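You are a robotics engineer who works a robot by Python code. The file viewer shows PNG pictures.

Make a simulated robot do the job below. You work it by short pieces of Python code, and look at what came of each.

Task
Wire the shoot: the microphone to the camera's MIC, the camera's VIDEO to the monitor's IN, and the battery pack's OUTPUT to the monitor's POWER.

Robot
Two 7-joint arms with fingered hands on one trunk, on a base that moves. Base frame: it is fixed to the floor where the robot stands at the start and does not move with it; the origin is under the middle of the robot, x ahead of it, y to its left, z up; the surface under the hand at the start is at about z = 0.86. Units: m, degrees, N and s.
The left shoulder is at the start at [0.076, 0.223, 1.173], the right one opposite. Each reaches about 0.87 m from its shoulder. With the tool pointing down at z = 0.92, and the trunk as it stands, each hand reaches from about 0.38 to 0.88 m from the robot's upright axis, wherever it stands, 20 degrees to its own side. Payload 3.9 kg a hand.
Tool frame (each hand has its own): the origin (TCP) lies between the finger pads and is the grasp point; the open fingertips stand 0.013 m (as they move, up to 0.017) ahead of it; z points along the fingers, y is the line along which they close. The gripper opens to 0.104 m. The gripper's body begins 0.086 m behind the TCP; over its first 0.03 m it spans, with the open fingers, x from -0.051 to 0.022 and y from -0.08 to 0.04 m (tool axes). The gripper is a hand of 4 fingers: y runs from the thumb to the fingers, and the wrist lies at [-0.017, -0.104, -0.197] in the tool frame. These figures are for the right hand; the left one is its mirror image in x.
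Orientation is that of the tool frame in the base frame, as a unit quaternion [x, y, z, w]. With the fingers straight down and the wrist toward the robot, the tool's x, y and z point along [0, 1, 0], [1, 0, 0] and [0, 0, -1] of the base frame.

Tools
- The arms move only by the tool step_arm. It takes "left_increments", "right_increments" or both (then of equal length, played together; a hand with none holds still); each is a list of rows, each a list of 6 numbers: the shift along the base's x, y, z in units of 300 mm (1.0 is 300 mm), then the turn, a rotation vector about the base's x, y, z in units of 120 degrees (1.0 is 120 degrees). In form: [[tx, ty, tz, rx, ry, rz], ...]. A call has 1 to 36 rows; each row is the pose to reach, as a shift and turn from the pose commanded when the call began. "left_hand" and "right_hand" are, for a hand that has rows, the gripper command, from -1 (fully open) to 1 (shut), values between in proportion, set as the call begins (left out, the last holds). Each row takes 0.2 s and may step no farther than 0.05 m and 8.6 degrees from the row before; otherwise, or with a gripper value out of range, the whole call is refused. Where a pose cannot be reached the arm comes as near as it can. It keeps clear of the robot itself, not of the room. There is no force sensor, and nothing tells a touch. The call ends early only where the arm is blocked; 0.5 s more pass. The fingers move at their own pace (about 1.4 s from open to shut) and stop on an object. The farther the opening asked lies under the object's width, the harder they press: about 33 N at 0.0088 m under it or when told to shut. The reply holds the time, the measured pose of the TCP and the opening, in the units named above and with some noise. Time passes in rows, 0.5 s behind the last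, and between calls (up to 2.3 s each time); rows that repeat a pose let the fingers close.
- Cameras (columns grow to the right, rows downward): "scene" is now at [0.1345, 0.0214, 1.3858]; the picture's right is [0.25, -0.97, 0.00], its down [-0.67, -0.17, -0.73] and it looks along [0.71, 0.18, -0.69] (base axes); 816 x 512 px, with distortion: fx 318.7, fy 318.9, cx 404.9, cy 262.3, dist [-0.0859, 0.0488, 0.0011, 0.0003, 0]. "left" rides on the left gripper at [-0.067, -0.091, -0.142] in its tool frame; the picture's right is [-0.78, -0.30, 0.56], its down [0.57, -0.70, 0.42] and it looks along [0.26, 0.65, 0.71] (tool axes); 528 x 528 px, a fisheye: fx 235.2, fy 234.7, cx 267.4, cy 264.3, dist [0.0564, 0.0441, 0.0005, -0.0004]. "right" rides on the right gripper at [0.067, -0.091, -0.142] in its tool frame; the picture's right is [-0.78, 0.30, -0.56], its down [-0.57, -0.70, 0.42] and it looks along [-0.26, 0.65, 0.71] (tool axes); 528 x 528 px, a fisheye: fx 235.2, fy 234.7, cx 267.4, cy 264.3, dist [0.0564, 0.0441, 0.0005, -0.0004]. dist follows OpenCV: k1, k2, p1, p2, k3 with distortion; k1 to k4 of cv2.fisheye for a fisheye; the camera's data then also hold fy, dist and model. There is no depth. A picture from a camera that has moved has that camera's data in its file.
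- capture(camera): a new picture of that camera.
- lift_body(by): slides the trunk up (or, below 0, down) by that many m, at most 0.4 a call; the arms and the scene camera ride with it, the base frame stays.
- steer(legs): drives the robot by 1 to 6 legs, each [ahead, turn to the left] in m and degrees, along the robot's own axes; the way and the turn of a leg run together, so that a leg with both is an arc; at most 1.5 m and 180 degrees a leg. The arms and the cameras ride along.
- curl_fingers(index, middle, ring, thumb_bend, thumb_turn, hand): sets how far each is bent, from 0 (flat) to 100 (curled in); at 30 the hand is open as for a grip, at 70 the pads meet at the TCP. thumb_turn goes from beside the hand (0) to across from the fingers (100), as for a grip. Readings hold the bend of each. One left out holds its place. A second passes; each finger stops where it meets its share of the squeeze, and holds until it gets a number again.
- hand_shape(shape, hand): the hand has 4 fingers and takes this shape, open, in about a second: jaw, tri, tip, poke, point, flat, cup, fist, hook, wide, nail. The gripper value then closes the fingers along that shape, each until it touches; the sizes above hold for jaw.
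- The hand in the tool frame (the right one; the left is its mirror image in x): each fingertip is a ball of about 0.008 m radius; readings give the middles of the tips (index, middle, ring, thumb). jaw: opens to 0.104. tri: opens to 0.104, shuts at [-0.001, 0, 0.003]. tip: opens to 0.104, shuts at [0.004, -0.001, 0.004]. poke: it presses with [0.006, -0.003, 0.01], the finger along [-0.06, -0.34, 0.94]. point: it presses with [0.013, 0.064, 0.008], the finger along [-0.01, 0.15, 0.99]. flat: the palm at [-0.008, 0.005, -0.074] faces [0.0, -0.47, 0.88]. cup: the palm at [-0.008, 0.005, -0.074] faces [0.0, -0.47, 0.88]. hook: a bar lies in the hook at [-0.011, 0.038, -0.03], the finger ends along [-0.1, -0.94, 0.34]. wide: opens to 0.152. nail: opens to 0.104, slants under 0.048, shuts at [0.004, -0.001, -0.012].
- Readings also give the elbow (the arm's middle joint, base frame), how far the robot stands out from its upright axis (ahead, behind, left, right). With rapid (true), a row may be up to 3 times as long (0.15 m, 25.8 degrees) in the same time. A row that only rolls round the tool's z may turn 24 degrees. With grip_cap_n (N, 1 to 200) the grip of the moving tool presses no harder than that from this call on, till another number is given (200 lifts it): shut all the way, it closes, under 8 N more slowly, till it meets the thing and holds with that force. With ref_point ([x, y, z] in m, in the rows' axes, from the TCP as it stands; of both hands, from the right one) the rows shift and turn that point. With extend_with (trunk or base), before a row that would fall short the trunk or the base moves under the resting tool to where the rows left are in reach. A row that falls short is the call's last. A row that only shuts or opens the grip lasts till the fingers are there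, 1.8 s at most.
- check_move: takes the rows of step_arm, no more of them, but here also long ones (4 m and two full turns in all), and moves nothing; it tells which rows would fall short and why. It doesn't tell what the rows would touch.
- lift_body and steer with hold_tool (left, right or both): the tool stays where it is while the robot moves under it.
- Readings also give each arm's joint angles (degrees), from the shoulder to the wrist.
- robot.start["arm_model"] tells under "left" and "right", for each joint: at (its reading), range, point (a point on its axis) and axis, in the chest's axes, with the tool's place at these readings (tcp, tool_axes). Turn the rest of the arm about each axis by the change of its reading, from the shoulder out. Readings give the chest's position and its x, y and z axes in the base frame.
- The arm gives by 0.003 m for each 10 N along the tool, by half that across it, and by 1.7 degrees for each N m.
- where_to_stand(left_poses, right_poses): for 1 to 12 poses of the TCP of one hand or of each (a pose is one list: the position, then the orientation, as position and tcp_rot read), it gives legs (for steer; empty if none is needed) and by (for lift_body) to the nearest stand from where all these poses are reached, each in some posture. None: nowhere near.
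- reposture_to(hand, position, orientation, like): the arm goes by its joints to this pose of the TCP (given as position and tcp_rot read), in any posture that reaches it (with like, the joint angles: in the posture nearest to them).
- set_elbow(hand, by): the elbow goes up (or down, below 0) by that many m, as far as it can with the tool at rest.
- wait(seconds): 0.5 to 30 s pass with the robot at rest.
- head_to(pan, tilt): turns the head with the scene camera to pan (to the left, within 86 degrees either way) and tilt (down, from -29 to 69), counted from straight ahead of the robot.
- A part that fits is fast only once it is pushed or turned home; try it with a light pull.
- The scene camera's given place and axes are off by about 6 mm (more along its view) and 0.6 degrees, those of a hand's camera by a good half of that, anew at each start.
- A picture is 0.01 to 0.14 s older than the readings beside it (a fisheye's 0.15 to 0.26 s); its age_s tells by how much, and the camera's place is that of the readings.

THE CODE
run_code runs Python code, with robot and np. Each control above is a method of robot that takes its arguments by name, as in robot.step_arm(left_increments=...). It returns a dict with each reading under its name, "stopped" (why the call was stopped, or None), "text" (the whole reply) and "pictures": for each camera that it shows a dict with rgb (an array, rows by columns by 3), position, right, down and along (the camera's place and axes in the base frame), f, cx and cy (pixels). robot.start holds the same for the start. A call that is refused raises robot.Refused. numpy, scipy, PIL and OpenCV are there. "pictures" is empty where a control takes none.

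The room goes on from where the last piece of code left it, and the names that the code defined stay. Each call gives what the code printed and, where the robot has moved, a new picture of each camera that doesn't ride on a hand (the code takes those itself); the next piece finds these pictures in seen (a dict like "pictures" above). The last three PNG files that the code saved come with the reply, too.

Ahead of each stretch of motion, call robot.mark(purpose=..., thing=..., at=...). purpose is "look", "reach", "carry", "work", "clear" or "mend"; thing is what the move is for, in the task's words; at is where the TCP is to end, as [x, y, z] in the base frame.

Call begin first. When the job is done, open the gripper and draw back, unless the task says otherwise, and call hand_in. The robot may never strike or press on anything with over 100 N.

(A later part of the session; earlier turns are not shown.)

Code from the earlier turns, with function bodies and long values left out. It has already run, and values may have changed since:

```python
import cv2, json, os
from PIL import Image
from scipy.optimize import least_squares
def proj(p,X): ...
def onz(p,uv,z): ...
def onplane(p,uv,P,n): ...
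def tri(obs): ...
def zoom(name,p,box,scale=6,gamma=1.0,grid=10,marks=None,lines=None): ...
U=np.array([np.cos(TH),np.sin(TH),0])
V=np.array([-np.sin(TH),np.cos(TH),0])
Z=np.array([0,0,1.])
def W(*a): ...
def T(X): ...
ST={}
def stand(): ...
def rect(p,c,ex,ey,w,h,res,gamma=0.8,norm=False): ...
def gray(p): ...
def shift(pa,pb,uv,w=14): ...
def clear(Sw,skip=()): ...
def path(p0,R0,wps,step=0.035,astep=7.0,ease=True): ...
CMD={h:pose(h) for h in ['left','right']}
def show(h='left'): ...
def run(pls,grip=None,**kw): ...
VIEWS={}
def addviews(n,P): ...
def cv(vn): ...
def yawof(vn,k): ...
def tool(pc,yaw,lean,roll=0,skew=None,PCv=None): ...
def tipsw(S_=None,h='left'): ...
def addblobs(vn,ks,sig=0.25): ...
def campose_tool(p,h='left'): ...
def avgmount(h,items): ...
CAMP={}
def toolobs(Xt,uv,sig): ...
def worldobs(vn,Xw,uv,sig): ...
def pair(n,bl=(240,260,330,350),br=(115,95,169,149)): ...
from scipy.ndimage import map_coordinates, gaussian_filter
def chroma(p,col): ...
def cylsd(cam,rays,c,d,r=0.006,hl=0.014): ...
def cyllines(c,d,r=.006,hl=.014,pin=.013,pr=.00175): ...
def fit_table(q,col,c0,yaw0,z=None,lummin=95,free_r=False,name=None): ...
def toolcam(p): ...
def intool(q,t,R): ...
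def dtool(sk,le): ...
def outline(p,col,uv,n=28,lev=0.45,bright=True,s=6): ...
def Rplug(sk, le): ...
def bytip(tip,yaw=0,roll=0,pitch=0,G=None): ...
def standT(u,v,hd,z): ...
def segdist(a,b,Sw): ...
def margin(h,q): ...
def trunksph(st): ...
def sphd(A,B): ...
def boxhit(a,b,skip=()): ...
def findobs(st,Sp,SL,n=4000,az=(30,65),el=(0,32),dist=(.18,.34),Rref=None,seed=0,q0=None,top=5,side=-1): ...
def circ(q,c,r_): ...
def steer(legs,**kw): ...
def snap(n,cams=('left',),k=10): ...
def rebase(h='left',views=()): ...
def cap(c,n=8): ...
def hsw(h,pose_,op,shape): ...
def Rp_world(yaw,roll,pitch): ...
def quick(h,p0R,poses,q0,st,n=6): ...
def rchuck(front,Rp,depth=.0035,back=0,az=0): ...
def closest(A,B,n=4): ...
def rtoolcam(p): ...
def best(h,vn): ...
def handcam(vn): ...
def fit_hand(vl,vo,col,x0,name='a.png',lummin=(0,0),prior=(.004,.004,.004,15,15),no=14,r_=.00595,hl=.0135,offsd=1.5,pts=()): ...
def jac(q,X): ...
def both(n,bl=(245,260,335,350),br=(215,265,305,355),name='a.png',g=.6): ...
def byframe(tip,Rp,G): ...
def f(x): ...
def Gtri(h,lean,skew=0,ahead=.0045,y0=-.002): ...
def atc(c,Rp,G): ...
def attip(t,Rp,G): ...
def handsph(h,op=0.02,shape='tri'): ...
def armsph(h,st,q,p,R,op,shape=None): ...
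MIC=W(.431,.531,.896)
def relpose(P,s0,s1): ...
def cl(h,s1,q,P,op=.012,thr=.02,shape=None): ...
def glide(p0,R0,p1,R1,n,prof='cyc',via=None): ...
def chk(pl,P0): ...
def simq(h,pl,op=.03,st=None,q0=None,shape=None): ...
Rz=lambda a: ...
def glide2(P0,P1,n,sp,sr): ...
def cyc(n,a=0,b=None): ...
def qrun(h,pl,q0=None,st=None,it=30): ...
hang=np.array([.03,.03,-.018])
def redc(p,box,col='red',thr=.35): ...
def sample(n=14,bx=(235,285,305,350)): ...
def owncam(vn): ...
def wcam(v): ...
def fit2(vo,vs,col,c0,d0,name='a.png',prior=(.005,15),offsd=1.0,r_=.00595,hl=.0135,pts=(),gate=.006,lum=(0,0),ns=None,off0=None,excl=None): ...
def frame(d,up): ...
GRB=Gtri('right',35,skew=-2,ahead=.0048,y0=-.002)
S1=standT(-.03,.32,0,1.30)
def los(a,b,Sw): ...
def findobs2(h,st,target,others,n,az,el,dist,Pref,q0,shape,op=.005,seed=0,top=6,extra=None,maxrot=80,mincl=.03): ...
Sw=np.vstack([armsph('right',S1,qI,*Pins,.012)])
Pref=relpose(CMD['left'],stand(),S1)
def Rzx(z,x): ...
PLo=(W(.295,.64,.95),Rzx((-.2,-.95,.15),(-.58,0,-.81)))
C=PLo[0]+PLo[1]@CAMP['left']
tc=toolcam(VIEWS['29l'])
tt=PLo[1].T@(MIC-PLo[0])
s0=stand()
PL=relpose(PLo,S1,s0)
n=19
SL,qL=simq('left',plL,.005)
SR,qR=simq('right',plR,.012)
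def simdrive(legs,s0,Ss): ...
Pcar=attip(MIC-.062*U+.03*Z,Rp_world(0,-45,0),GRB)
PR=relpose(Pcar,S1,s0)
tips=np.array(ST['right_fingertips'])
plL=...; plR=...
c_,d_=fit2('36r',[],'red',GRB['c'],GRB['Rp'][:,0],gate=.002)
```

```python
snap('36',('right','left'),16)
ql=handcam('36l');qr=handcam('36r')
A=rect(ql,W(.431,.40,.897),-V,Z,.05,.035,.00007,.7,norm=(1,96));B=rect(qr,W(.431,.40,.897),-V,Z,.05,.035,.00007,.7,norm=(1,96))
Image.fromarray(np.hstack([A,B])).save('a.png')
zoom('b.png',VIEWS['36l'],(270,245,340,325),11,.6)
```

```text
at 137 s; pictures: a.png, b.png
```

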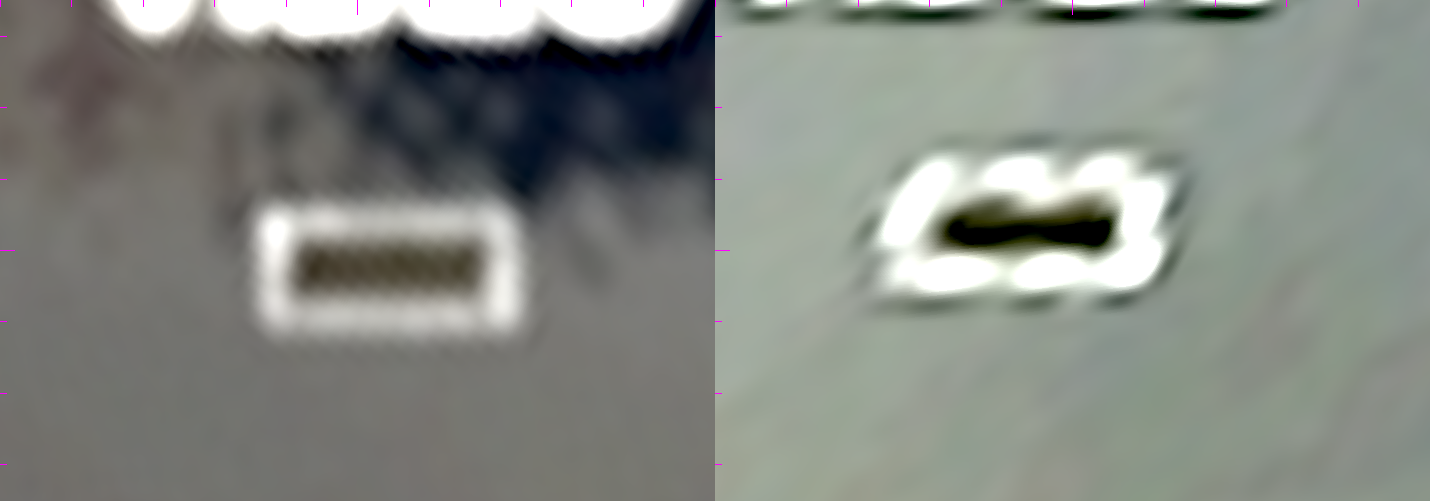

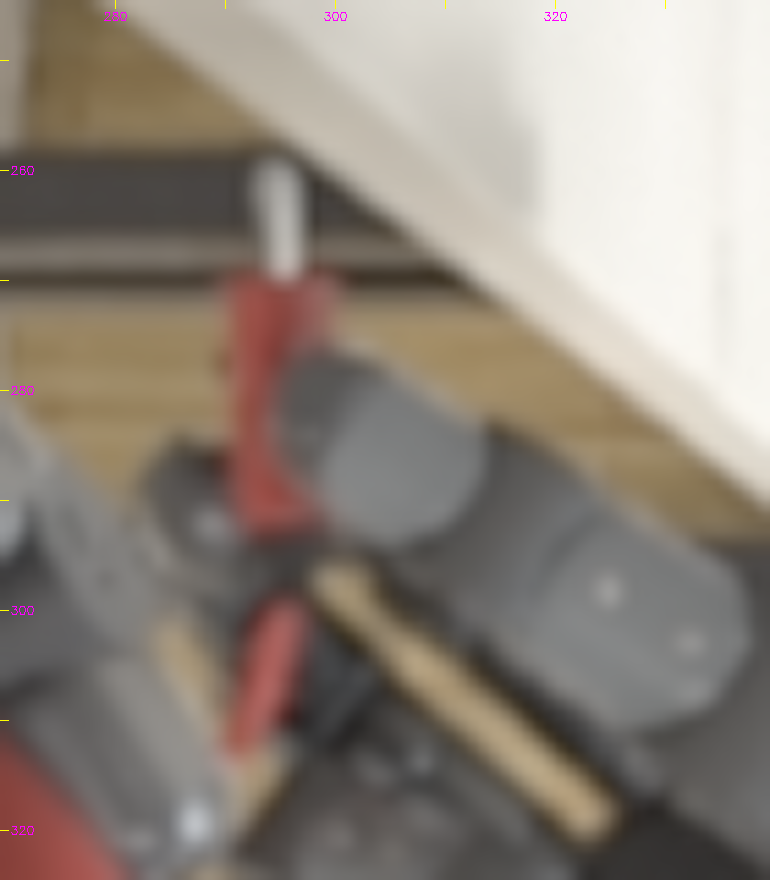

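```python
t,R=best('right','36r');q2=intool(handcam('36l'),t,R);print(proj(q2,c_+.027*d_),proj(q2,c_+.0135*d_),proj(q2,c_-.0135*d_))
o=proj(q2,c_+.0135*d_)[0]-[295.2,269.5];print(o)
c_,d_=fit2('36r',['36l'],'red',c_,d_,gate=.0018,off0=o,offsd=2.5,pts=[(0,.027,(227.2,308.8)),(1,.027,(294.7,259.2)),(1,.0135,(295.3,269.4))])
```

```text
[[294.62311274 256.96665502]] [[294.74035289 267.43566381]] [[294.88720372 288.85103943]]
[-0.45964711 -2.06433619]
c [ 0.0009 -0.001   0.0077] d [0.755 0.037 0.655] off [ 0.1 -2.8] | world c [0.2526 0.2245 0.9261] d [ 0.994  0.069 -0.081]
at 137 s; pictures: a.png
```

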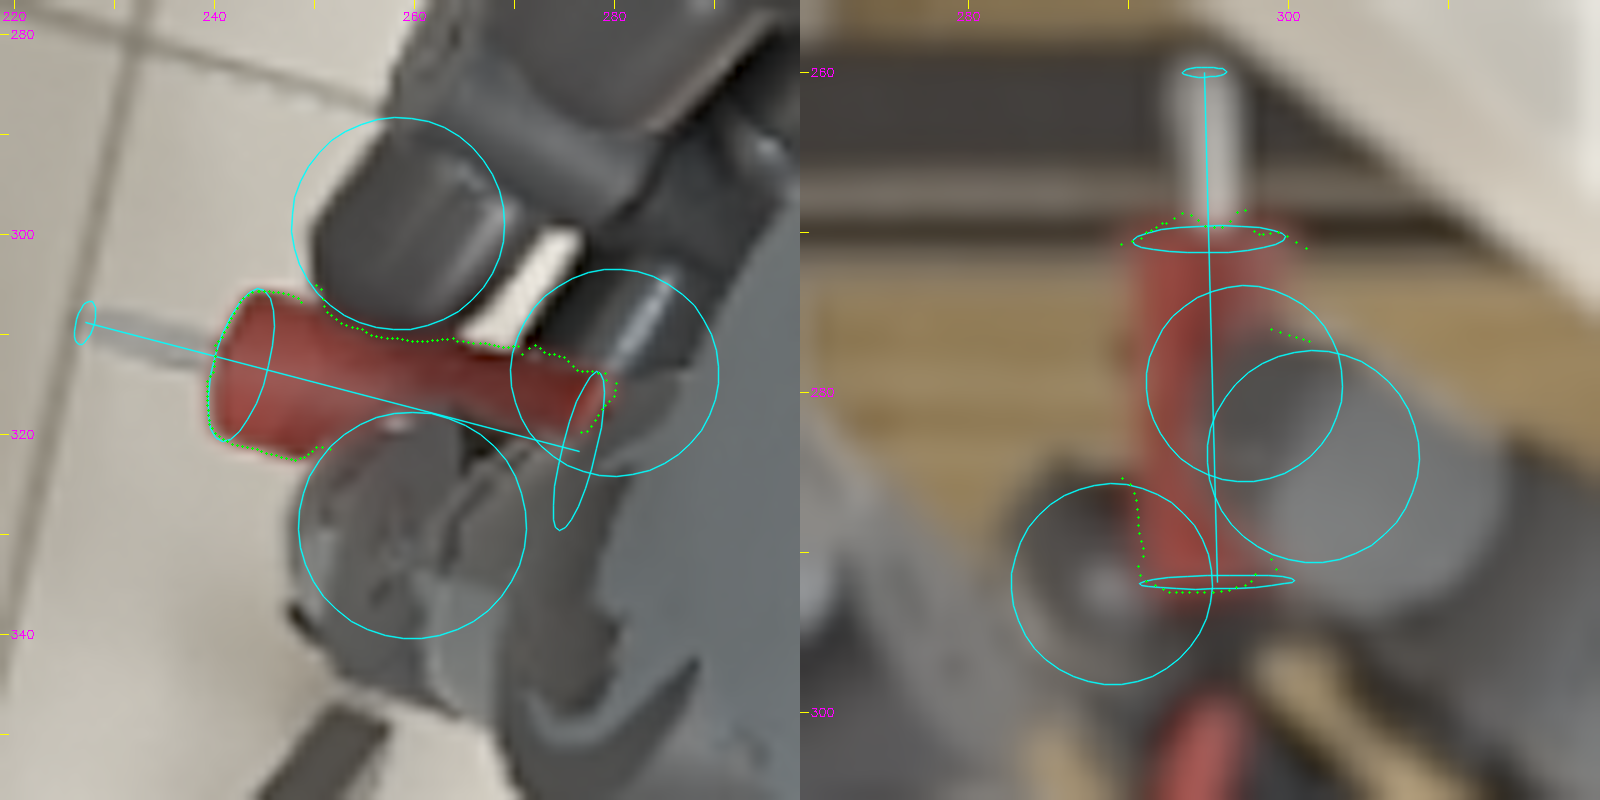

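```python
def mkG(h,c,d,tip=.0275,up=None):
    d=np.array(d,float);d/=np.linalg.norm(d);return dict(c=np.array(c,float),Rp=frame(d,np.array([0,0,-1.]) if up is None else up),tip=tip)
GRB=mkG('right',c_,d_)
robot.mark(purpose='carry',thing='red audio lead, plug for the camera\'s MIC',at=Pcar[0].tolist())
r=steer([[0,74.5],[.32,0],[0,-74.7]]);show('right')
snap('37',('right','left','scene'),12)
rebase('left',['37l']);rebase('right',['37r'])
Image.fromarray(np.hstack([VIEWS['37l']['rgb'],VIEWS['37r']['rgb']])).resize((1584,792),Image.BICUBIC).save('b.png')
ql=handcam('37l');qr=handcam('37r')
A=rect(ql,MIC,-V,Z,.06,.05,.0001,.7,norm=(1,92));B=rect(qr,MIC,-V,Z,.06,.05,.0001,.7,norm=(1,92))
Image.fromarray(np.hstack([A,B])).save('a.png')
```

```text
base [-0.0323  0.3226] -0.6999999999999993
left t 146.1 uvz [0.2982 0.6382 0.9511] err mm [ 3.5  0.2 -0.5] rot err [ 0.05 -0.12  0.29] open 0.0024 q [-20.2, 72.8, -32.7, 83.9, -11.4, 69.8, 162.2] elbow [-0.    0.81  1.2 ] chest z 1.3011
right t 146.1 uvz [0.3353 0.5264 0.9293] err mm [1.1 2.2 0.1] rot err [-0.02  0.08 -0.03] open 0.0054 q [68.4, 0.8, -85.6, 90.0, -143.0, 89.0, 37.6] elbow [0.31 0.18 1.19] chest z 1.3011
rebase [ 3.2  0.3 -0.8] [ 0.02 -0.13  0.24]
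rebase [0.7 1.8 0.2] [-0.03 -0.04  0.01]
at 146 s; pictures: scene, b.png, a.png
```

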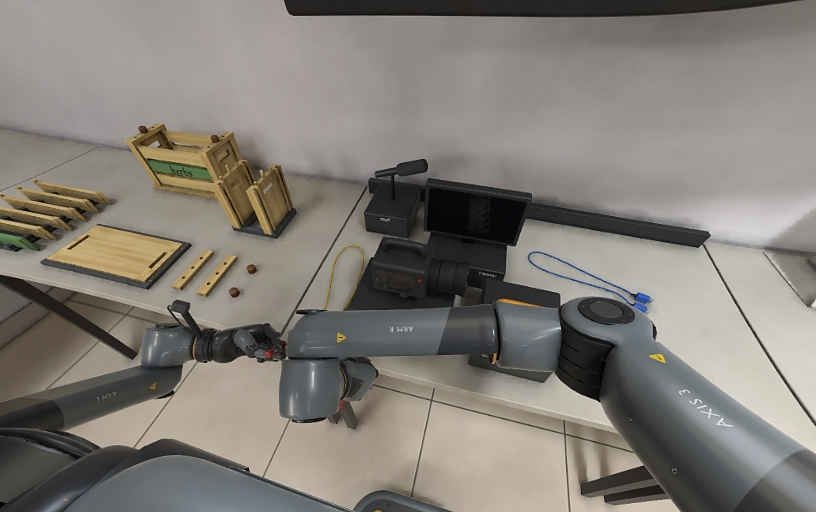

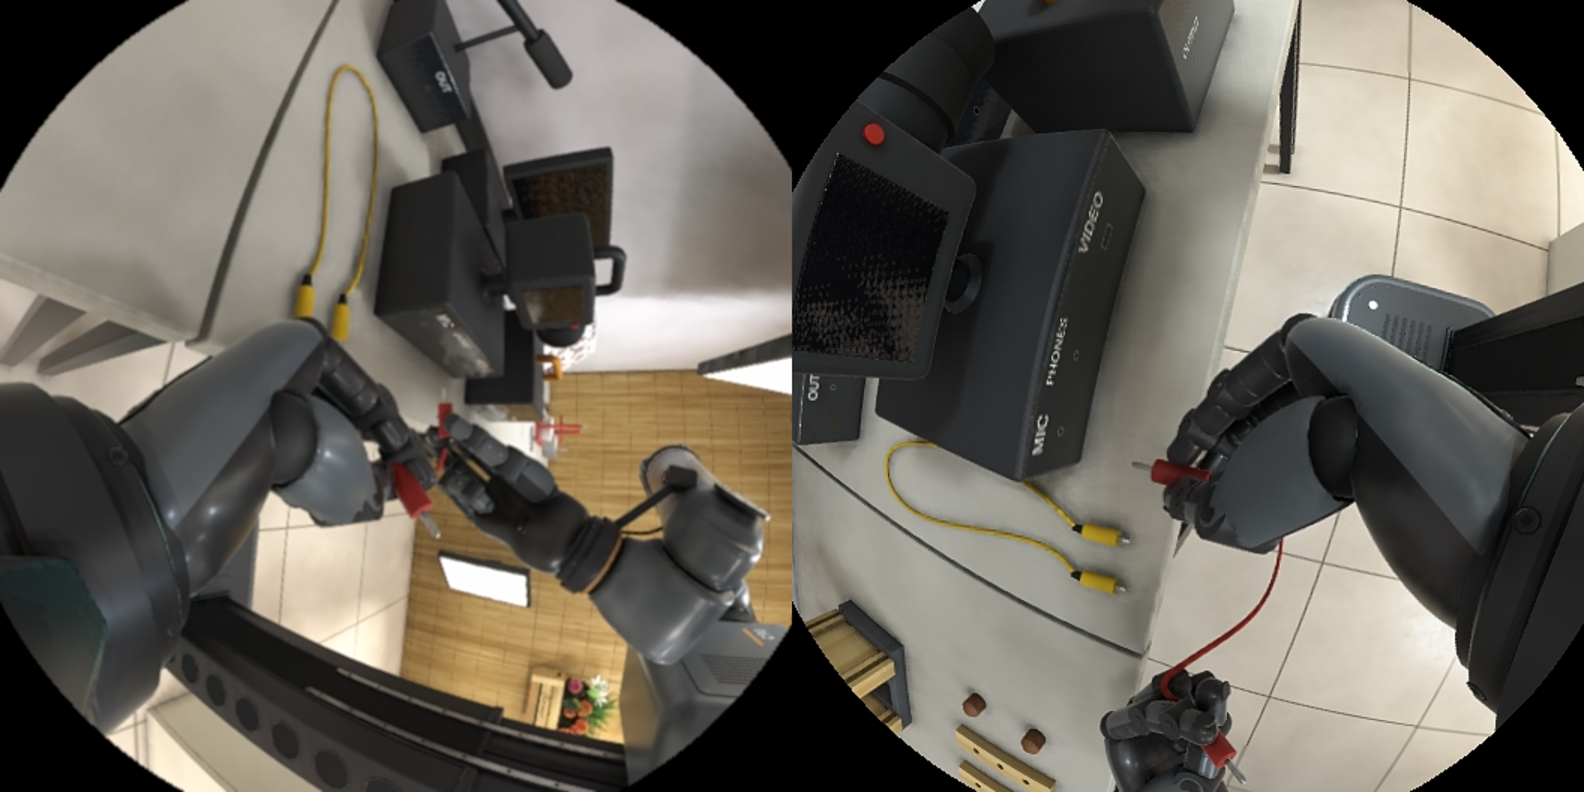

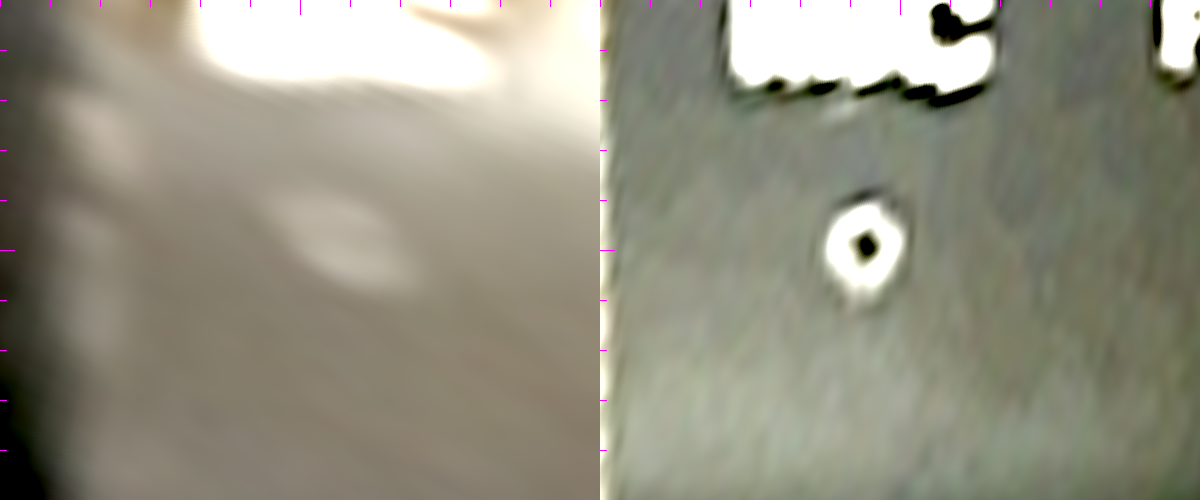

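```python
def rimfit(q,X0,shape=('ring',.003),ex=None,ey=Z,win=None,name=None,mask=None,search=4):
    ex=V if ex is None else ex
    if shape[0]=='ring': t=np.linspace(0,2*np.pi,48,endpoint=False);pts=np.c_[np.cos(t),np.sin(t)]*shape[1]
    else:
        a,b=shape[1]/2,shape[2]/2;s=np.arange(-a,a,.0004);s2=np.arange(-b,b,.0004);pts=np.r_[np.c_[s,s*0+b],np.c_[-s,s*0-b],np.c_[s2*0+a,-s2],np.c_[s2*0-a,s2]]
    c=proj(q,X0)[0];uv=proj(q,X0+pts[:,:1]*ex+pts[:,1:]*ey)-c;g=gray(q);win=win or 2.8
    def res(x,full=False,P=None):
        d2=((P[:,None]-(c+x[:2]+uv*x[3])[None])**2).sum(-1);M=np.exp(-d2/(2*x[2]**2)).sum(1)
        A=np.c_[M/M.max(),np.ones(len(P)),P-c];I=g[P[:,1].astype(int),P[:,0].astype(int)];k=np.linalg.lstsq(A,I,rcond=None)[0]
        return (k,I,A@k) if full else np.r_[A@k-I,(x[3]-1)*20]
    def pix(o):
        ys,xs=np.mgrid[int(c[1]-25):int(c[1]+26),int(c[0]-25):int(c[0]+26)];P=np.c_[xs.ravel(),ys.ravel()].astype(float)
        P=P[np.sqrt(((P[:,None]-(c+o+uv)[None])**2).sum(-1).min(1))<win]
        return P if mask is None else P[mask(P)]
    sg=1.0 if q['cam']=='left' else .6;bst=None
    for dx in np.arange(-search,search+.1,.5):
        for dy in np.arange(-search,search+.1,.5):
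            x=np.array([dx,dy,sg,1]);P=pix(x[:2]);k,I,F=res(x,True,P);sc=k[0]/(np.std(I-F)+.3)
            if bst is None or sc>bst[0]: bst=(sc,x)
    x=bst[1]
    for it in range(2): P=pix(x[:2]);x=least_squares(lambda y:res(y,False,P),x).x
    k,I,F=res(x,True,P);print(q['cam'],'rim',(c+x[:2]).round(2),'off',x[:2].round(2),'blur %.2f scale %.2f amp %.1f rms %.2f'%(x[2],x[3],k[0],np.std(I-F)))
    return c+x[:2]
def nzoom(q,uv,n=12,s=24,marks=None,lines=None,pc=(1,99)):
    u,v=int(round(uv[0])),int(round(uv[1]));p=dict(q);sub=q['rgbf'][v-n:v+n,u-n:u+n];lo,hi=np.percentile(sub,pc);p['rgbf']=np.clip((q['rgbf']-lo)/(hi-lo)*255,0,255)
    return zoom(None,p,(u-n,v-n,u+n,v+n),s,.7,grid=5,marks=marks,lines=lines)
ur=rimfit(qr,MIC+.0033*V,search=2);ul=rimfit(ql,MIC-.004*V,search=1.5)
X,e=tri([(qr,ur),(ql,ul)]);print(T(X).round(4),e)
up=rimfit(qr,W(.431,.487,.896),search=3);uvv=rimfit(qr,W(.431,.404,.896),('rect',.016,.007),search=3)
for uv in(ur,up,uvv): print(T(onz(qr,uv,.896)[0]).round(4))
Image.fromarray(np.hstack([nzoom(ql,ul,marks=[ul]),nzoom(qr,ur,marks=[ur])])).save('a.png')
zoom('b.png',qr,(130,80,290,340),4,.55)
```

```text
right rim [178.61 287.17] off [-0.27  0.24] blur 0.46 scale 0.92 amp 34.1 rms 3.97
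left rim [281.82 215.62] off [0.64 0.06] blur 1.30 scale 0.96 amp 9.5 rms 0.98
[0.428  0.5334 0.9004] [[0.4, 0.0], [0.2, -0.3]]
right rim [189.02 236.85] off [ 0.58 -2.82] blur 0.36 scale 0.87 amp 36.1 rms 3.97
right rim [209.52 157.24] off [ 0.34 -1.25] blur 0.53 scale 0.99 amp 25.6 rms 3.50
[0.4313 0.5346 0.896 ]
[0.431  0.4842 0.896 ]
[0.431  0.4026 0.896 ]
at 146 s; pictures: a.png, b.png
```

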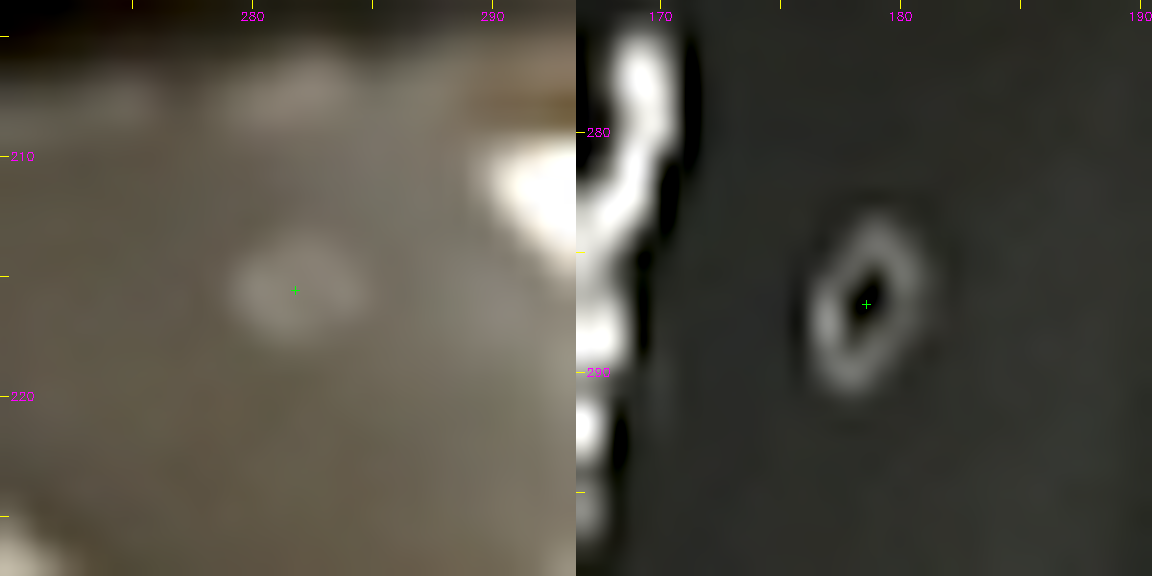

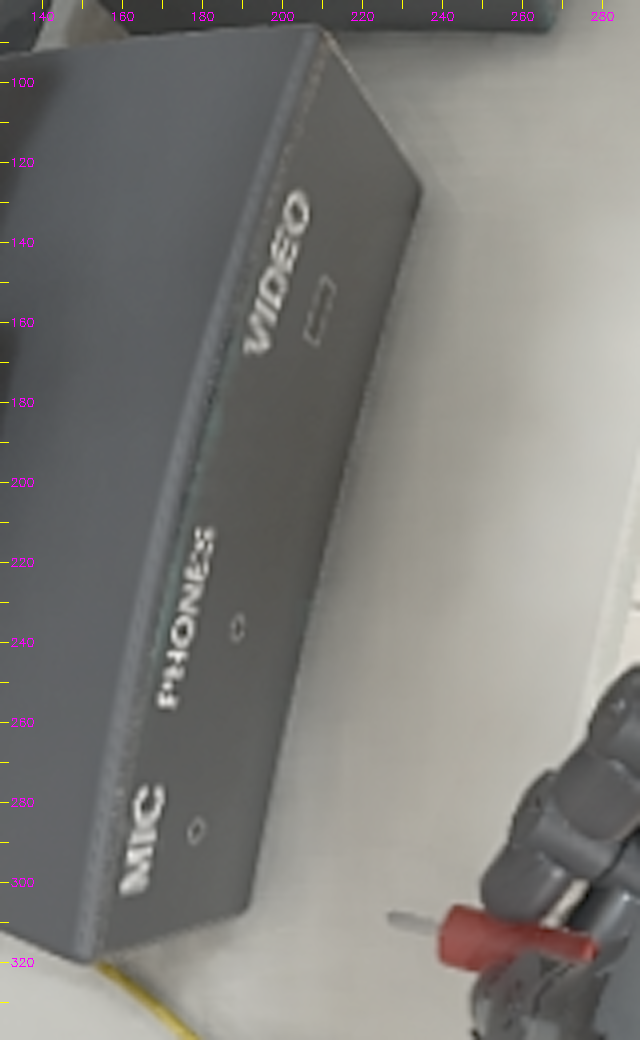

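```python
t,R=best('right','37r');Xt=t+R@(GRB['c']+.027*GRB['Rp'][:,0])
ol=proj(ql,Xt)[0]-[294.7,259.6];orr=proj(qr,Xt)[0]-[227.2,308.8];print(ol,orr)
X,e=tri([(qr,ur+orr),(ql,ul+ol)]);print(T(X).round(4),e)
Xs=X+(CMD['right'][0]-t)
P=attip(Xs-.012*U,Rp_world(0,-45,0),GRB)
pl=path(*CMD['right'],[P],step=.015);S_,q=simq('right',pl,.012)
robot.mark(purpose='carry',thing='red audio plug to the camera\'s MIC',at=P[0].tolist())
r=run({'right':pl})
snap('38',('right','left'),14)
ql=handcam('38l');qr=handcam('38r')
Image.fromarray(np.hstack([nzoom(ql,proj(ql,Xs-.014*U)[0],24,16),nzoom(qr,proj(qr,Xs-.014*U)[0],32,12)])).save('a.png')
```

```text
[ 0.65408499 -1.63351146] [-0.17985229 -0.01613407]
[0.4293 0.5336 0.9007] [[-0.7, -0.0], [-0.3, 0.4]]
right 6 rows err 0.0001 margin 20 q [  71.   -2.  -89.   79. -144.   83.   39.] elbow [0.3  0.19 1.2 ] {'table': (0.016, 5, 15)}
right t 147.6 uvz [0.3842 0.5281 0.9037] err mm [ 0.1 -1.1  0. ] rot err [ 0.08 -0.04 -0.41] open 0.0054 q [68.0, -1.6, -87.4, 79.6, -147.2, 84.5, 37.5] elbow [0.3  0.19 1.18] chest z 1.3011
["right joints allow a turn about the tool's z of: [180.0, -50.0]"]
at 148 s; pictures: scene, a.png
```

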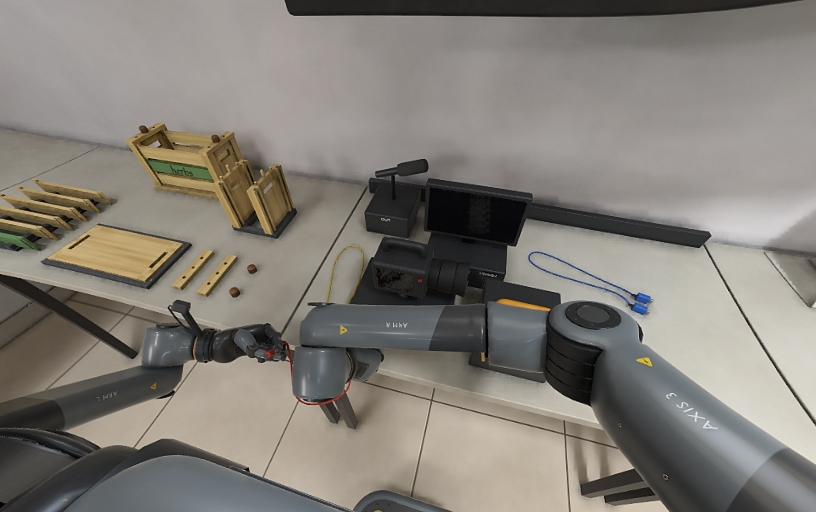

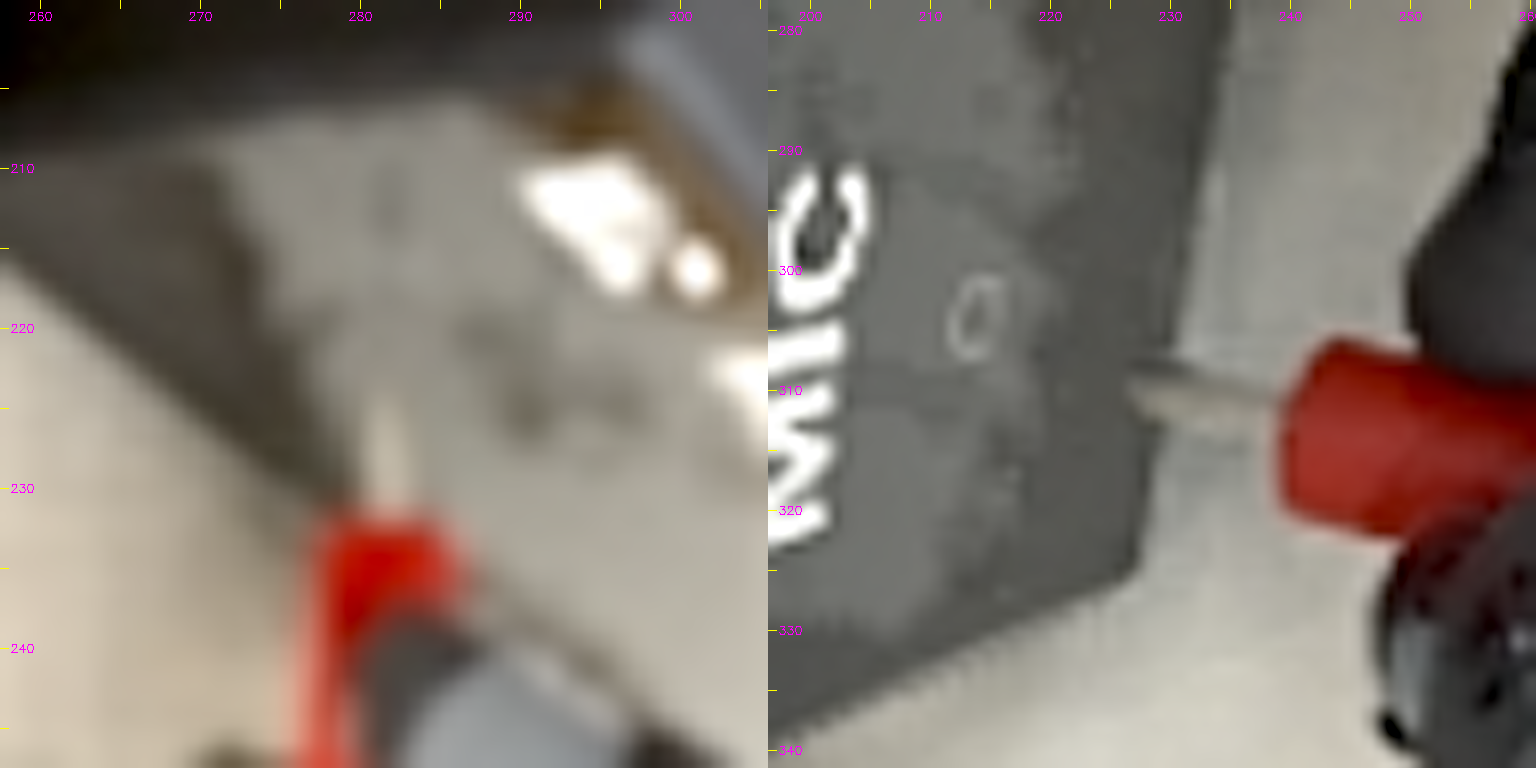

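```python
snap('38',('scene',),4)
A=zoom(None,VIEWS['38s'],(240,300,400,440),5,.7);B=cv2.resize(VIEWS['38l']['rgb'],(700,700),interpolation=cv2.INTER_CUBIC)
Image.fromarray(np.hstack([A,B])).save('b.png')
for uv in[(240,150),(295,60),(205,200),(228,212)]: print(shift(VIEWS['37l'],VIEWS['38l'],uv).round(2))
ur2=rimfit(qr,onplane(qr,(213.8,304),Xs,U)[0],search=1)
t,R=best('right','38r')
c_,d_=fit2('38r',['38l'],'red',GRB['c'],GRB['Rp'][:,0],gate=.0018,off0=ol,offsd=2.5,prior=(.0005,3))
```

```text
[0.1  1.55]
[0.12 0.63]
[0.42 0.01]
[0.11 0.14]
right rim [213.86 303.96] off [ 0.06 -0.04] blur 0.54 scale 0.88 amp 27.0 rms 2.84
c [ 0.0008 -0.0004  0.0093] d [0.761 0.018 0.648] off [-1.2 -2.3] | world c [0.3913 0.5335 0.8994] d [1.    0.004 0.02 ]
at 148 s; pictures: b.png, a.png
```

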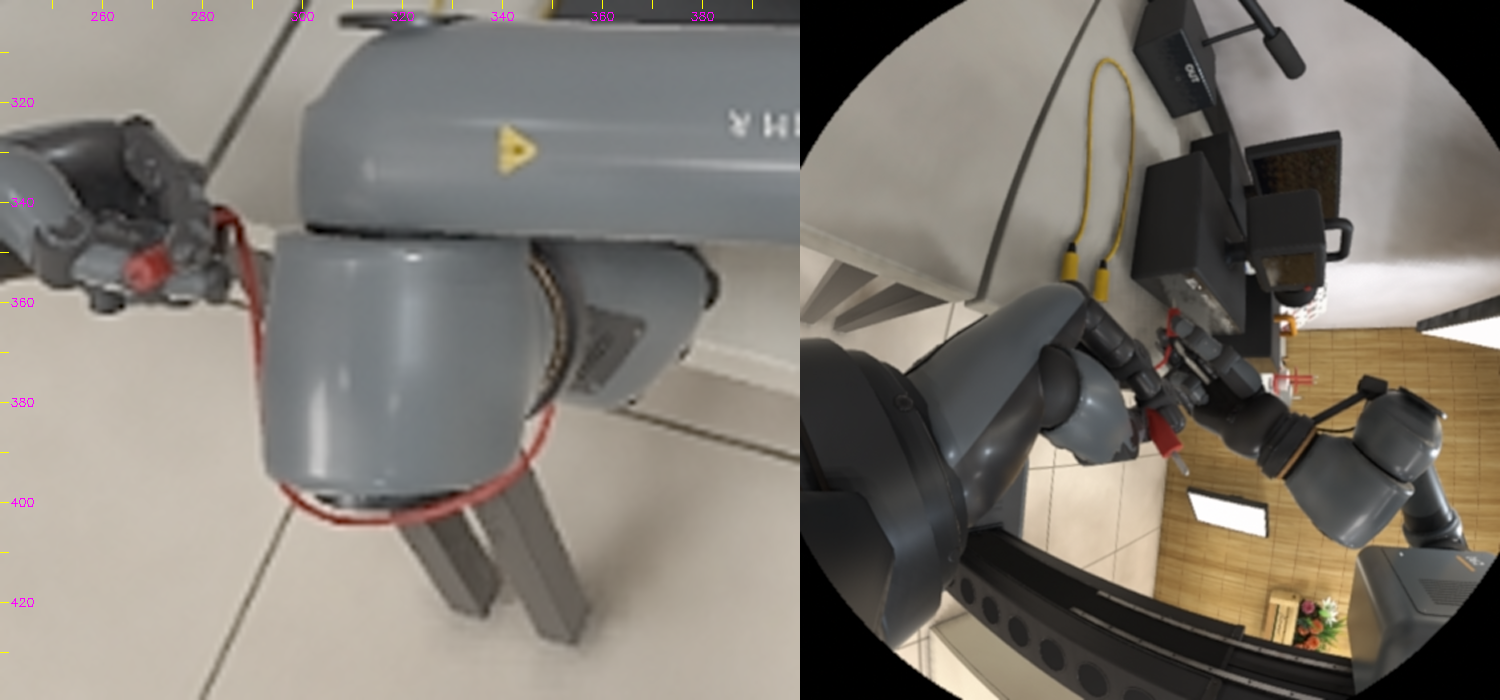

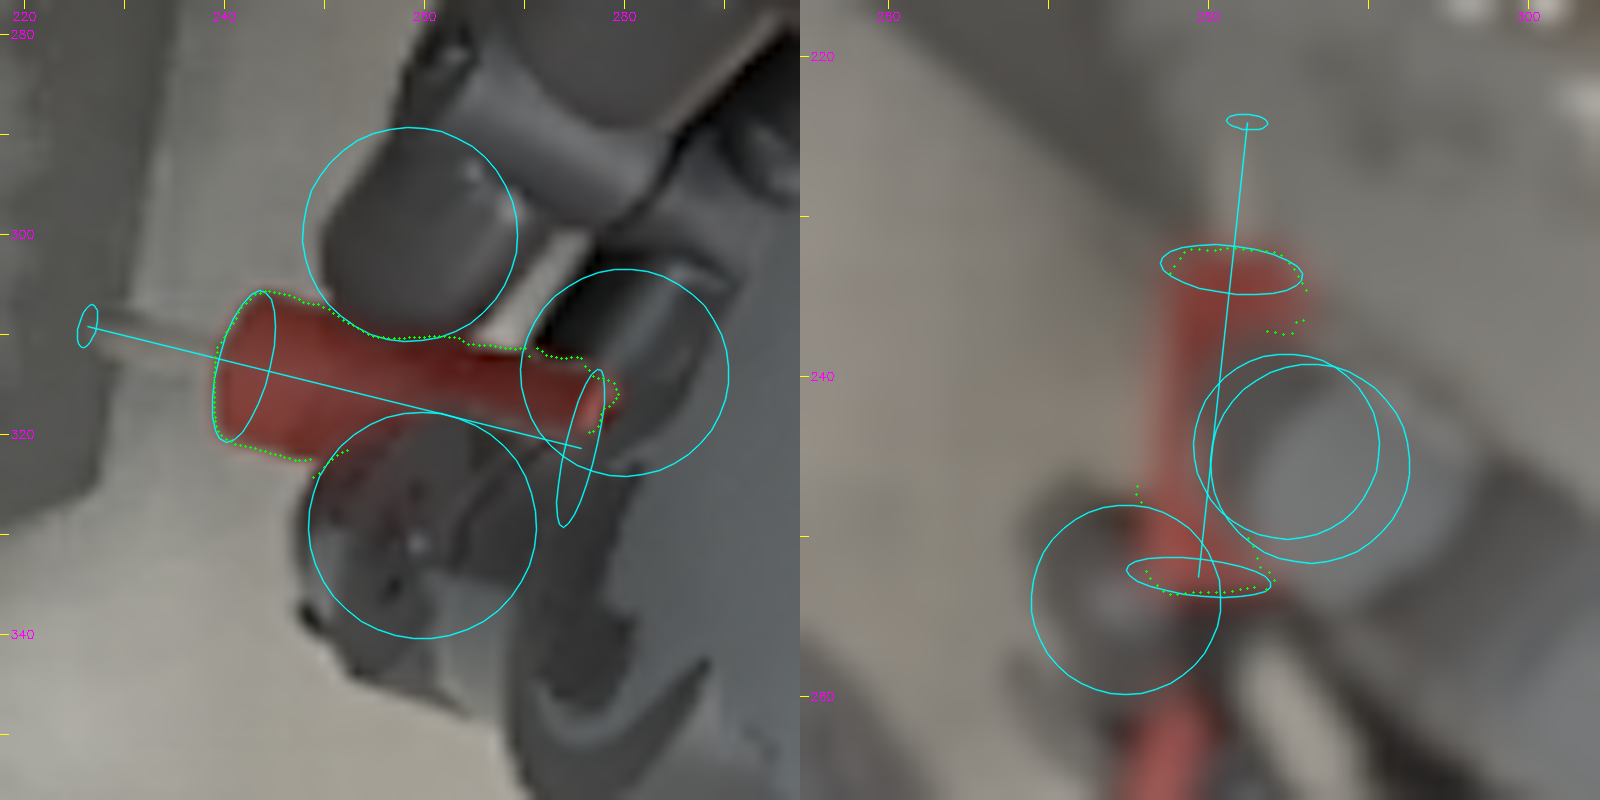

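```python
def prof(q,a,b,w=7,col=None):
    a=np.array(a,float);b=np.array(b,float);d=(b-a)/np.linalg.norm(b-a);n=np.array([-d[1],d[0]]);s=np.arange(-w,w+.01,.5)
    P=np.linspace(a,b,9)[:,None]+s[None,:,None]*n;im=gray(q) if col is None else chroma(q,col)
    return s,map_coordinates(im,[P[...,1],P[...,0]],order=3).mean(0),n
s_,I,n_=prof(ql,(282,230),(282,226),5);print(n_,dict(zip(s_,I.round())))
s_,I,n_=prof(ql,(282,235.5),(282,233.5),7,'red');print(dict(zip(s_,I.round())))
def relsolve(views,Xref,obs):
    """views: cams; obs: list of (px of ref point on plug, px of socket)"""
    X,e=tri([(q,np.array(s)+proj(q,Xref)[0]-np.array(p)) for q,(p,s) in zip(views,obs)]);return X,e
Xf=t+R@(GRB['c']+.0135*GRB['Rp'][:,0])
fr=proj(owncam('38r'),c_+.0135*d_)[0];print('front r',fr,'front l',proj(intool(ql,t,R),c_+.0135*d_)[0]+[1.2,2.3])
for fl in[(281.8,233.2),(281.8,233.8)]:
    X,e=relsolve([qr,ql],Xf,[(fr,ur2),(fl,ul+[.1,.3])]);print('socket - plug front (uvz mm)',(T(X-Xf)*1e3).round(2),e)
X1,e=tri([(handcam('37r'),ur),(qr,ur2)]);print('own-cam parallax',T(X1).round(4),e,'plug front',T(Xf).round(4))
```

```text
[1. 0.] {np.float64(-5.0): np.float32(44.0), np.float64(-4.5): np.float32(45.0), np.float64(-4.0): np.float32(47.0), np.float64(-3.5): np.float32(50.0), np.float64(-3.0): np.float32(53.0), np.float64(-2.5): np.float32(57.0), np.float64(-2.0): np.float32(64.0), np.float64(-1.5): np.float32(73.0), np.float64(-1.0): np.float32(80.0), np.float64(-0.5): np.float32(84.0), np.float64(0.0): np.float32(84.0), np.float64(0.5): np.float32(82.0), np.float64(1.0): np.float32(78.0), np.float64(1.5): np.float32(75.0), np.float64(2.0): np.float32(73.0), np.float64(2.5): np.float32(73.0), np.float64(3.0): np.float32(73.0), np.float64(3.5): np.float32(73.0), np.float64(4.0): np.float32(74.0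), np.float64(4.5): np.float32(74.0), np.float64(5.0): np.float32(74.0)}
{np.float64(-7.0): np.float32(10.0), np.float64(-6.5): np.float32(13.0), np.float64(-6.0): np.float32(16.0), np.float64(-5.5): np.float32(22.0), np.float64(-5.0): np.float32(29.0), np.float64(-4.5): np.float32(37.0), np.float64(-4.0): np.float32(44.0), np.float64(-3.5): np.float32(51.0), np.float64(-3.0): np.float32(56.0), np.float64(-2.5): np.float32(59.0), np.float64(-2.0): np.float32(60.0), np.float64(-1.5): np.float32(61.0), np.float64(-1.0): np.float32(60.0), np.float64(-0.5): np.float32(60.0), np.float64(0.0): np.float32(60.0), np.float64(0.5): np.float32(59.0), np.float64(1.0): np.float32(59.0), np.float64(1.5): np.float32(58.0), np.float64(2.0): np.float32(56.0), np.float64(2.5): np.float32(52.0), np.float64(3.0): np.float32(47.0), np.float64(3.5): np.float32(41.0), np.float64(4.0): np.float32(33.0), np.float64(4.5): np.float32(26.0), np.float64(5.0): np.float32(19.0), np.float64(5.5): np.float32(14.0), np.float64(6.0): np.float32(10.0), np.float64(6.5): np.float32(7.0), np.float64(7.0): np.float32(6.0)}
front r [241.95209145 313.14387101] front l [281.45857307 233.35997513]
socket - plug front (uvz mm) [26.23 -0.69 -2.42] [[0.1, -0.0], [0.0, -0.0]]
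socket - plug front (uvz mm) [26.73 -0.54 -2.58] [[-0.4, 0.0], [-0.1, 0.2]]
own-cam parallax [0.4377 0.5366 0.8857] [[0.2, -0.6], [-0.2, 0.7]] plug front [0.4038 0.533  0.9008]
at 148 s; pictures: none, as the robot has not moved
```

```python
def nudge(h,duvz,n=2,grip=None,hold=0,**kw):
    p,R=CMD[h];d=W(np.array(duvz)*1e-3);pl=[(p+d*(i+1)/n,R) for i in range(n)];pl+=[pl[-1]]*hold
    return run({h:pl},None if grip is None else {h:grip},**kw)
r=nudge('right',(9.3,-.6,-2.4))
snap('39',('right','left'),16)
ql=handcam('39l');qr=handcam('39r');t,R=best('right','39r');Xf=t+R@(GRB['c']+.0135*GRB['Rp'][:,0])
print(shift(VIEWS['37l'],VIEWS['39l'],(228,212)).round(2),shift(VIEWS['37l'],VIEWS['39l'],(297,213),7).round(2))
Image.fromarray(np.hstack([nzoom(ql,proj(ql,Xf+.01*U)[0],16,24,marks=[ul+[.1,.3]],pc=(1,95)),nzoom(qr,proj(qr,Xf+.01*U)[0],24,16,pc=(1,95))])).save('a.png')
```

```text
right t 148.5 uvz [0.3937 0.5274 0.901 ] err mm [ 0.3 -1.2 -0.3] rot err [ 0.32  0.03 -0.31] open 0.0054 q [68.0, -1.4, -87.3, 78.4, -147.1, 83.3, 36.5] elbow [0.3  0.18 1.19] chest z 1.3011
["right joints allow a turn about the tool's z of: [170.0, -50.0]"]
[-0.19 -0.02] [-0.32  0.14]
at 149 s; pictures: scene, a.png
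```

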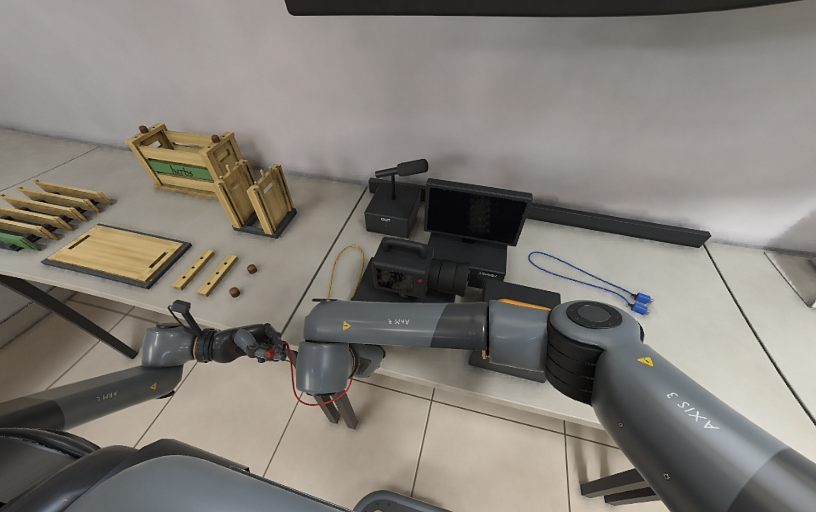

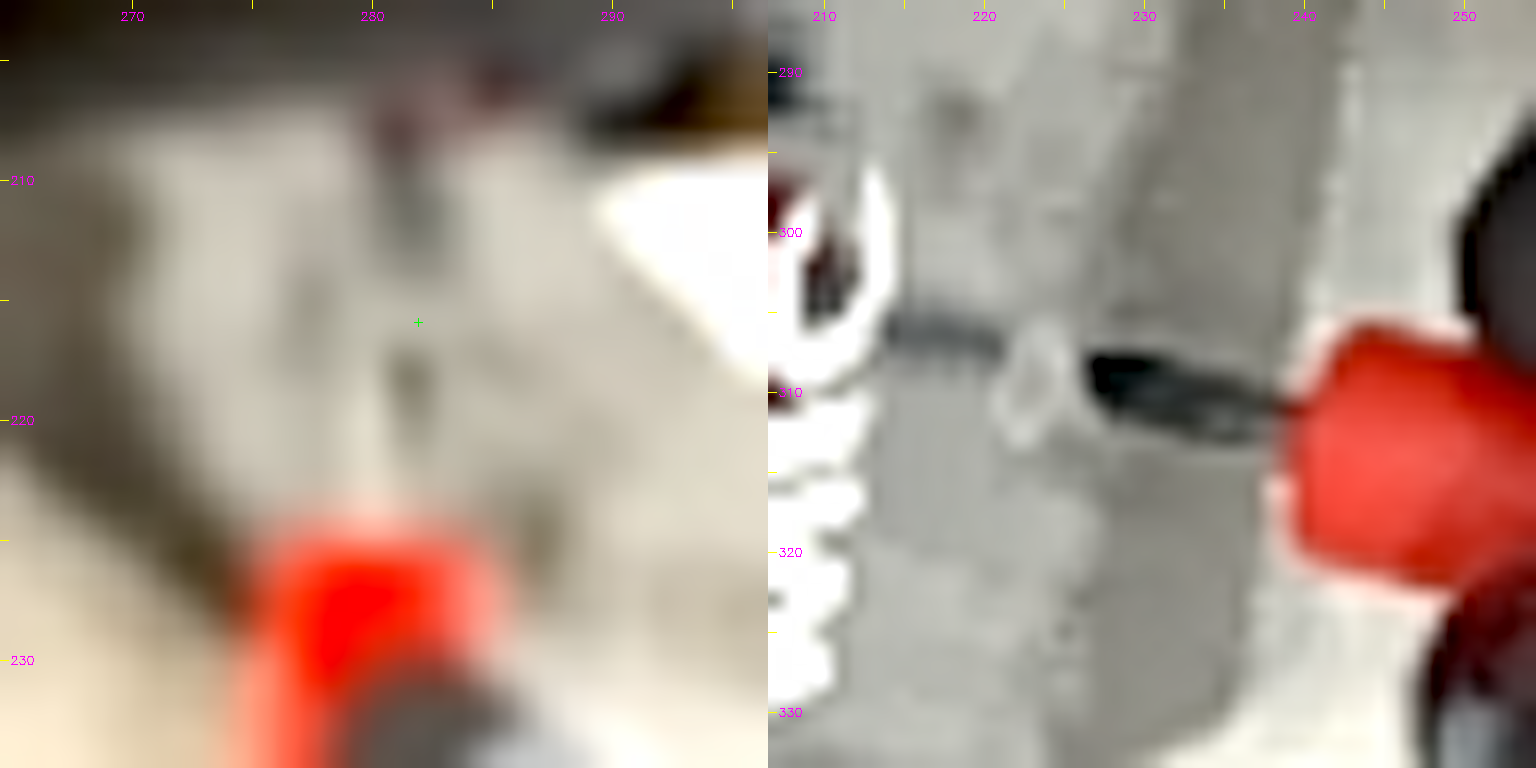

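```python
ur3=rimfit(qr,onplane(qr,(222.9,309.4),Xs,U)[0],search=.5,mask=lambda P:~((P[:,0]>225.5)&(P[:,1]>307)&(P[:,1]<312))&~((P[:,0]<221.5)&(P[:,1]<308)))
c_,d_=fit2('39r',[],'red',GRB['c'],GRB['Rp'][:,0],gate=.0018,prior=(.0005,3),name=None)
fr=proj(owncam('39r'),c_+.0135*d_)[0];print(fr,proj(owncam('39r'),c_+.0275*d_))
def mid(s,I,frac=.5):
    i=I.argmax();h=I.min()+frac*(I.max()-I.min());return (np.interp(h,I[:i+1],s[:i+1])+np.interp(h,I[i:][::-1],s[i:][::-1]))/2
s_,I,n_=prof(ql,(280,228),(280,226),7,'red');mx=280+mid(s_,I);print(mx)
s_,I,n_=prof(ql,(278,225),(282,225),4,'red');print(dict(zip(s_.tolist(),I.round().tolist())))
for fl in[(mx+.15,225.4),(mx+.15,226)]:
    X,e=relsolve([qr,ql],Xf,[(fr,ur3),(fl,ul+[-.22,.05])]);print('socket - plug front (uvz mm)',(T(X-Xf)*1e3).round(2),e)
```

```text
right rim [223.21 309.49] off [0.31 0.09] blur 0.71 scale 0.86 amp 18.2 rms 3.92
c [ 0.001  -0.0007  0.0085] d [0.738 0.031 0.674] off [] | world c [0.4    0.5328 0.8977] d [ 1.     0.019 -0.015]
[242.33128385 313.22538486] [[226.27454644 309.20525611]]
280.01041434667184
{-4.0: 4.0, -3.5: 4.0, -3.0: 5.0, -2.5: 6.0, -2.0: 9.0, -1.5: 12.0, -1.0: 18.0, -0.5: 25.0, 0.0: 33.0, 0.5: 42.0, 1.0: 49.0, 1.5: 55.0, 2.0: 59.0, 2.5: 60.0, 3.0: 60.0, 3.5: 57.0, 4.0: 52.0}
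socket - plug front (uvz mm) [14.93  0.47  1.4 ] [[0.9, -0.0], [0.2, -0.5]]
socket - plug front (uvz mm) [15.41  0.63  1.26] [[0.5, -0.0], [0.1, -0.2]]
at 149 s; pictures: none, as the robot has not moved
```

```python
p,R=CMD['right']
pl=[(p+W(np.array(d)*1e-3),R) for d in[(.3,.6,.8),(1.5,.6,.8),(3,.6,.8),(4.5,.6,.8),(6,.6,.8)]]
robot.mark(purpose='work',thing='red audio plug into the camera\'s MIC',at=(p+W(.017,0,0)).tolist())
r=run({'right':pl});print(ST['right_fingertips'])
snap('40',('right','left'),12)
ql=handcam('40l');qr=handcam('40r');t,R=best('right','40r');Xf=t+R@(GRB['c']+.0135*GRB['Rp'][:,0])
print(shift(VIEWS['37l'],VIEWS['40l'],(228,212)).round(2),shift(VIEWS['37l'],VIEWS['40l'],(297,213),7).round(2))
print('label in right',shift(VIEWS['39r'],VIEWS['40r'],(208,311),12),'plug',shift(VIEWS['39r'],VIEWS['40r'],(246,314),8))
Image.fromarray(np.hstack([nzoom(ql,(281,220),16,24,marks=[ul+[-.2,.05]],pc=(1,95)),nzoom(qr,(235,311),24,16,pc=(1,95))])).save('a.png')
```

```text
right t 150.1 uvz [0.3991 0.5282 0.9025] err mm [-0.3 -0.9  0.4] rot err [ 0.32  0.03 -0.31] open 0.0054 q [68.3, -1.3, -86.9, 77.7, -146.8, 82.8, 35.8] elbow [0.3  0.19 1.19] chest z 1.3011
["right joints allow a turn about the tool's z of: [170.0, -50.0]"]
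[[0.0083, 0.0088, 0.0034], [-0.011, 0.0088, 0.0029], [-0.0301, -0.0046, -0.0647], [-0.0002, -0.0121, 0.0021]]
[-0.25 -0.06] [-0.13 -0.01]
label in right [nan nan] plug [-0.17546082 -0.18041992]
at 150 s; pictures: scene, a.png
```

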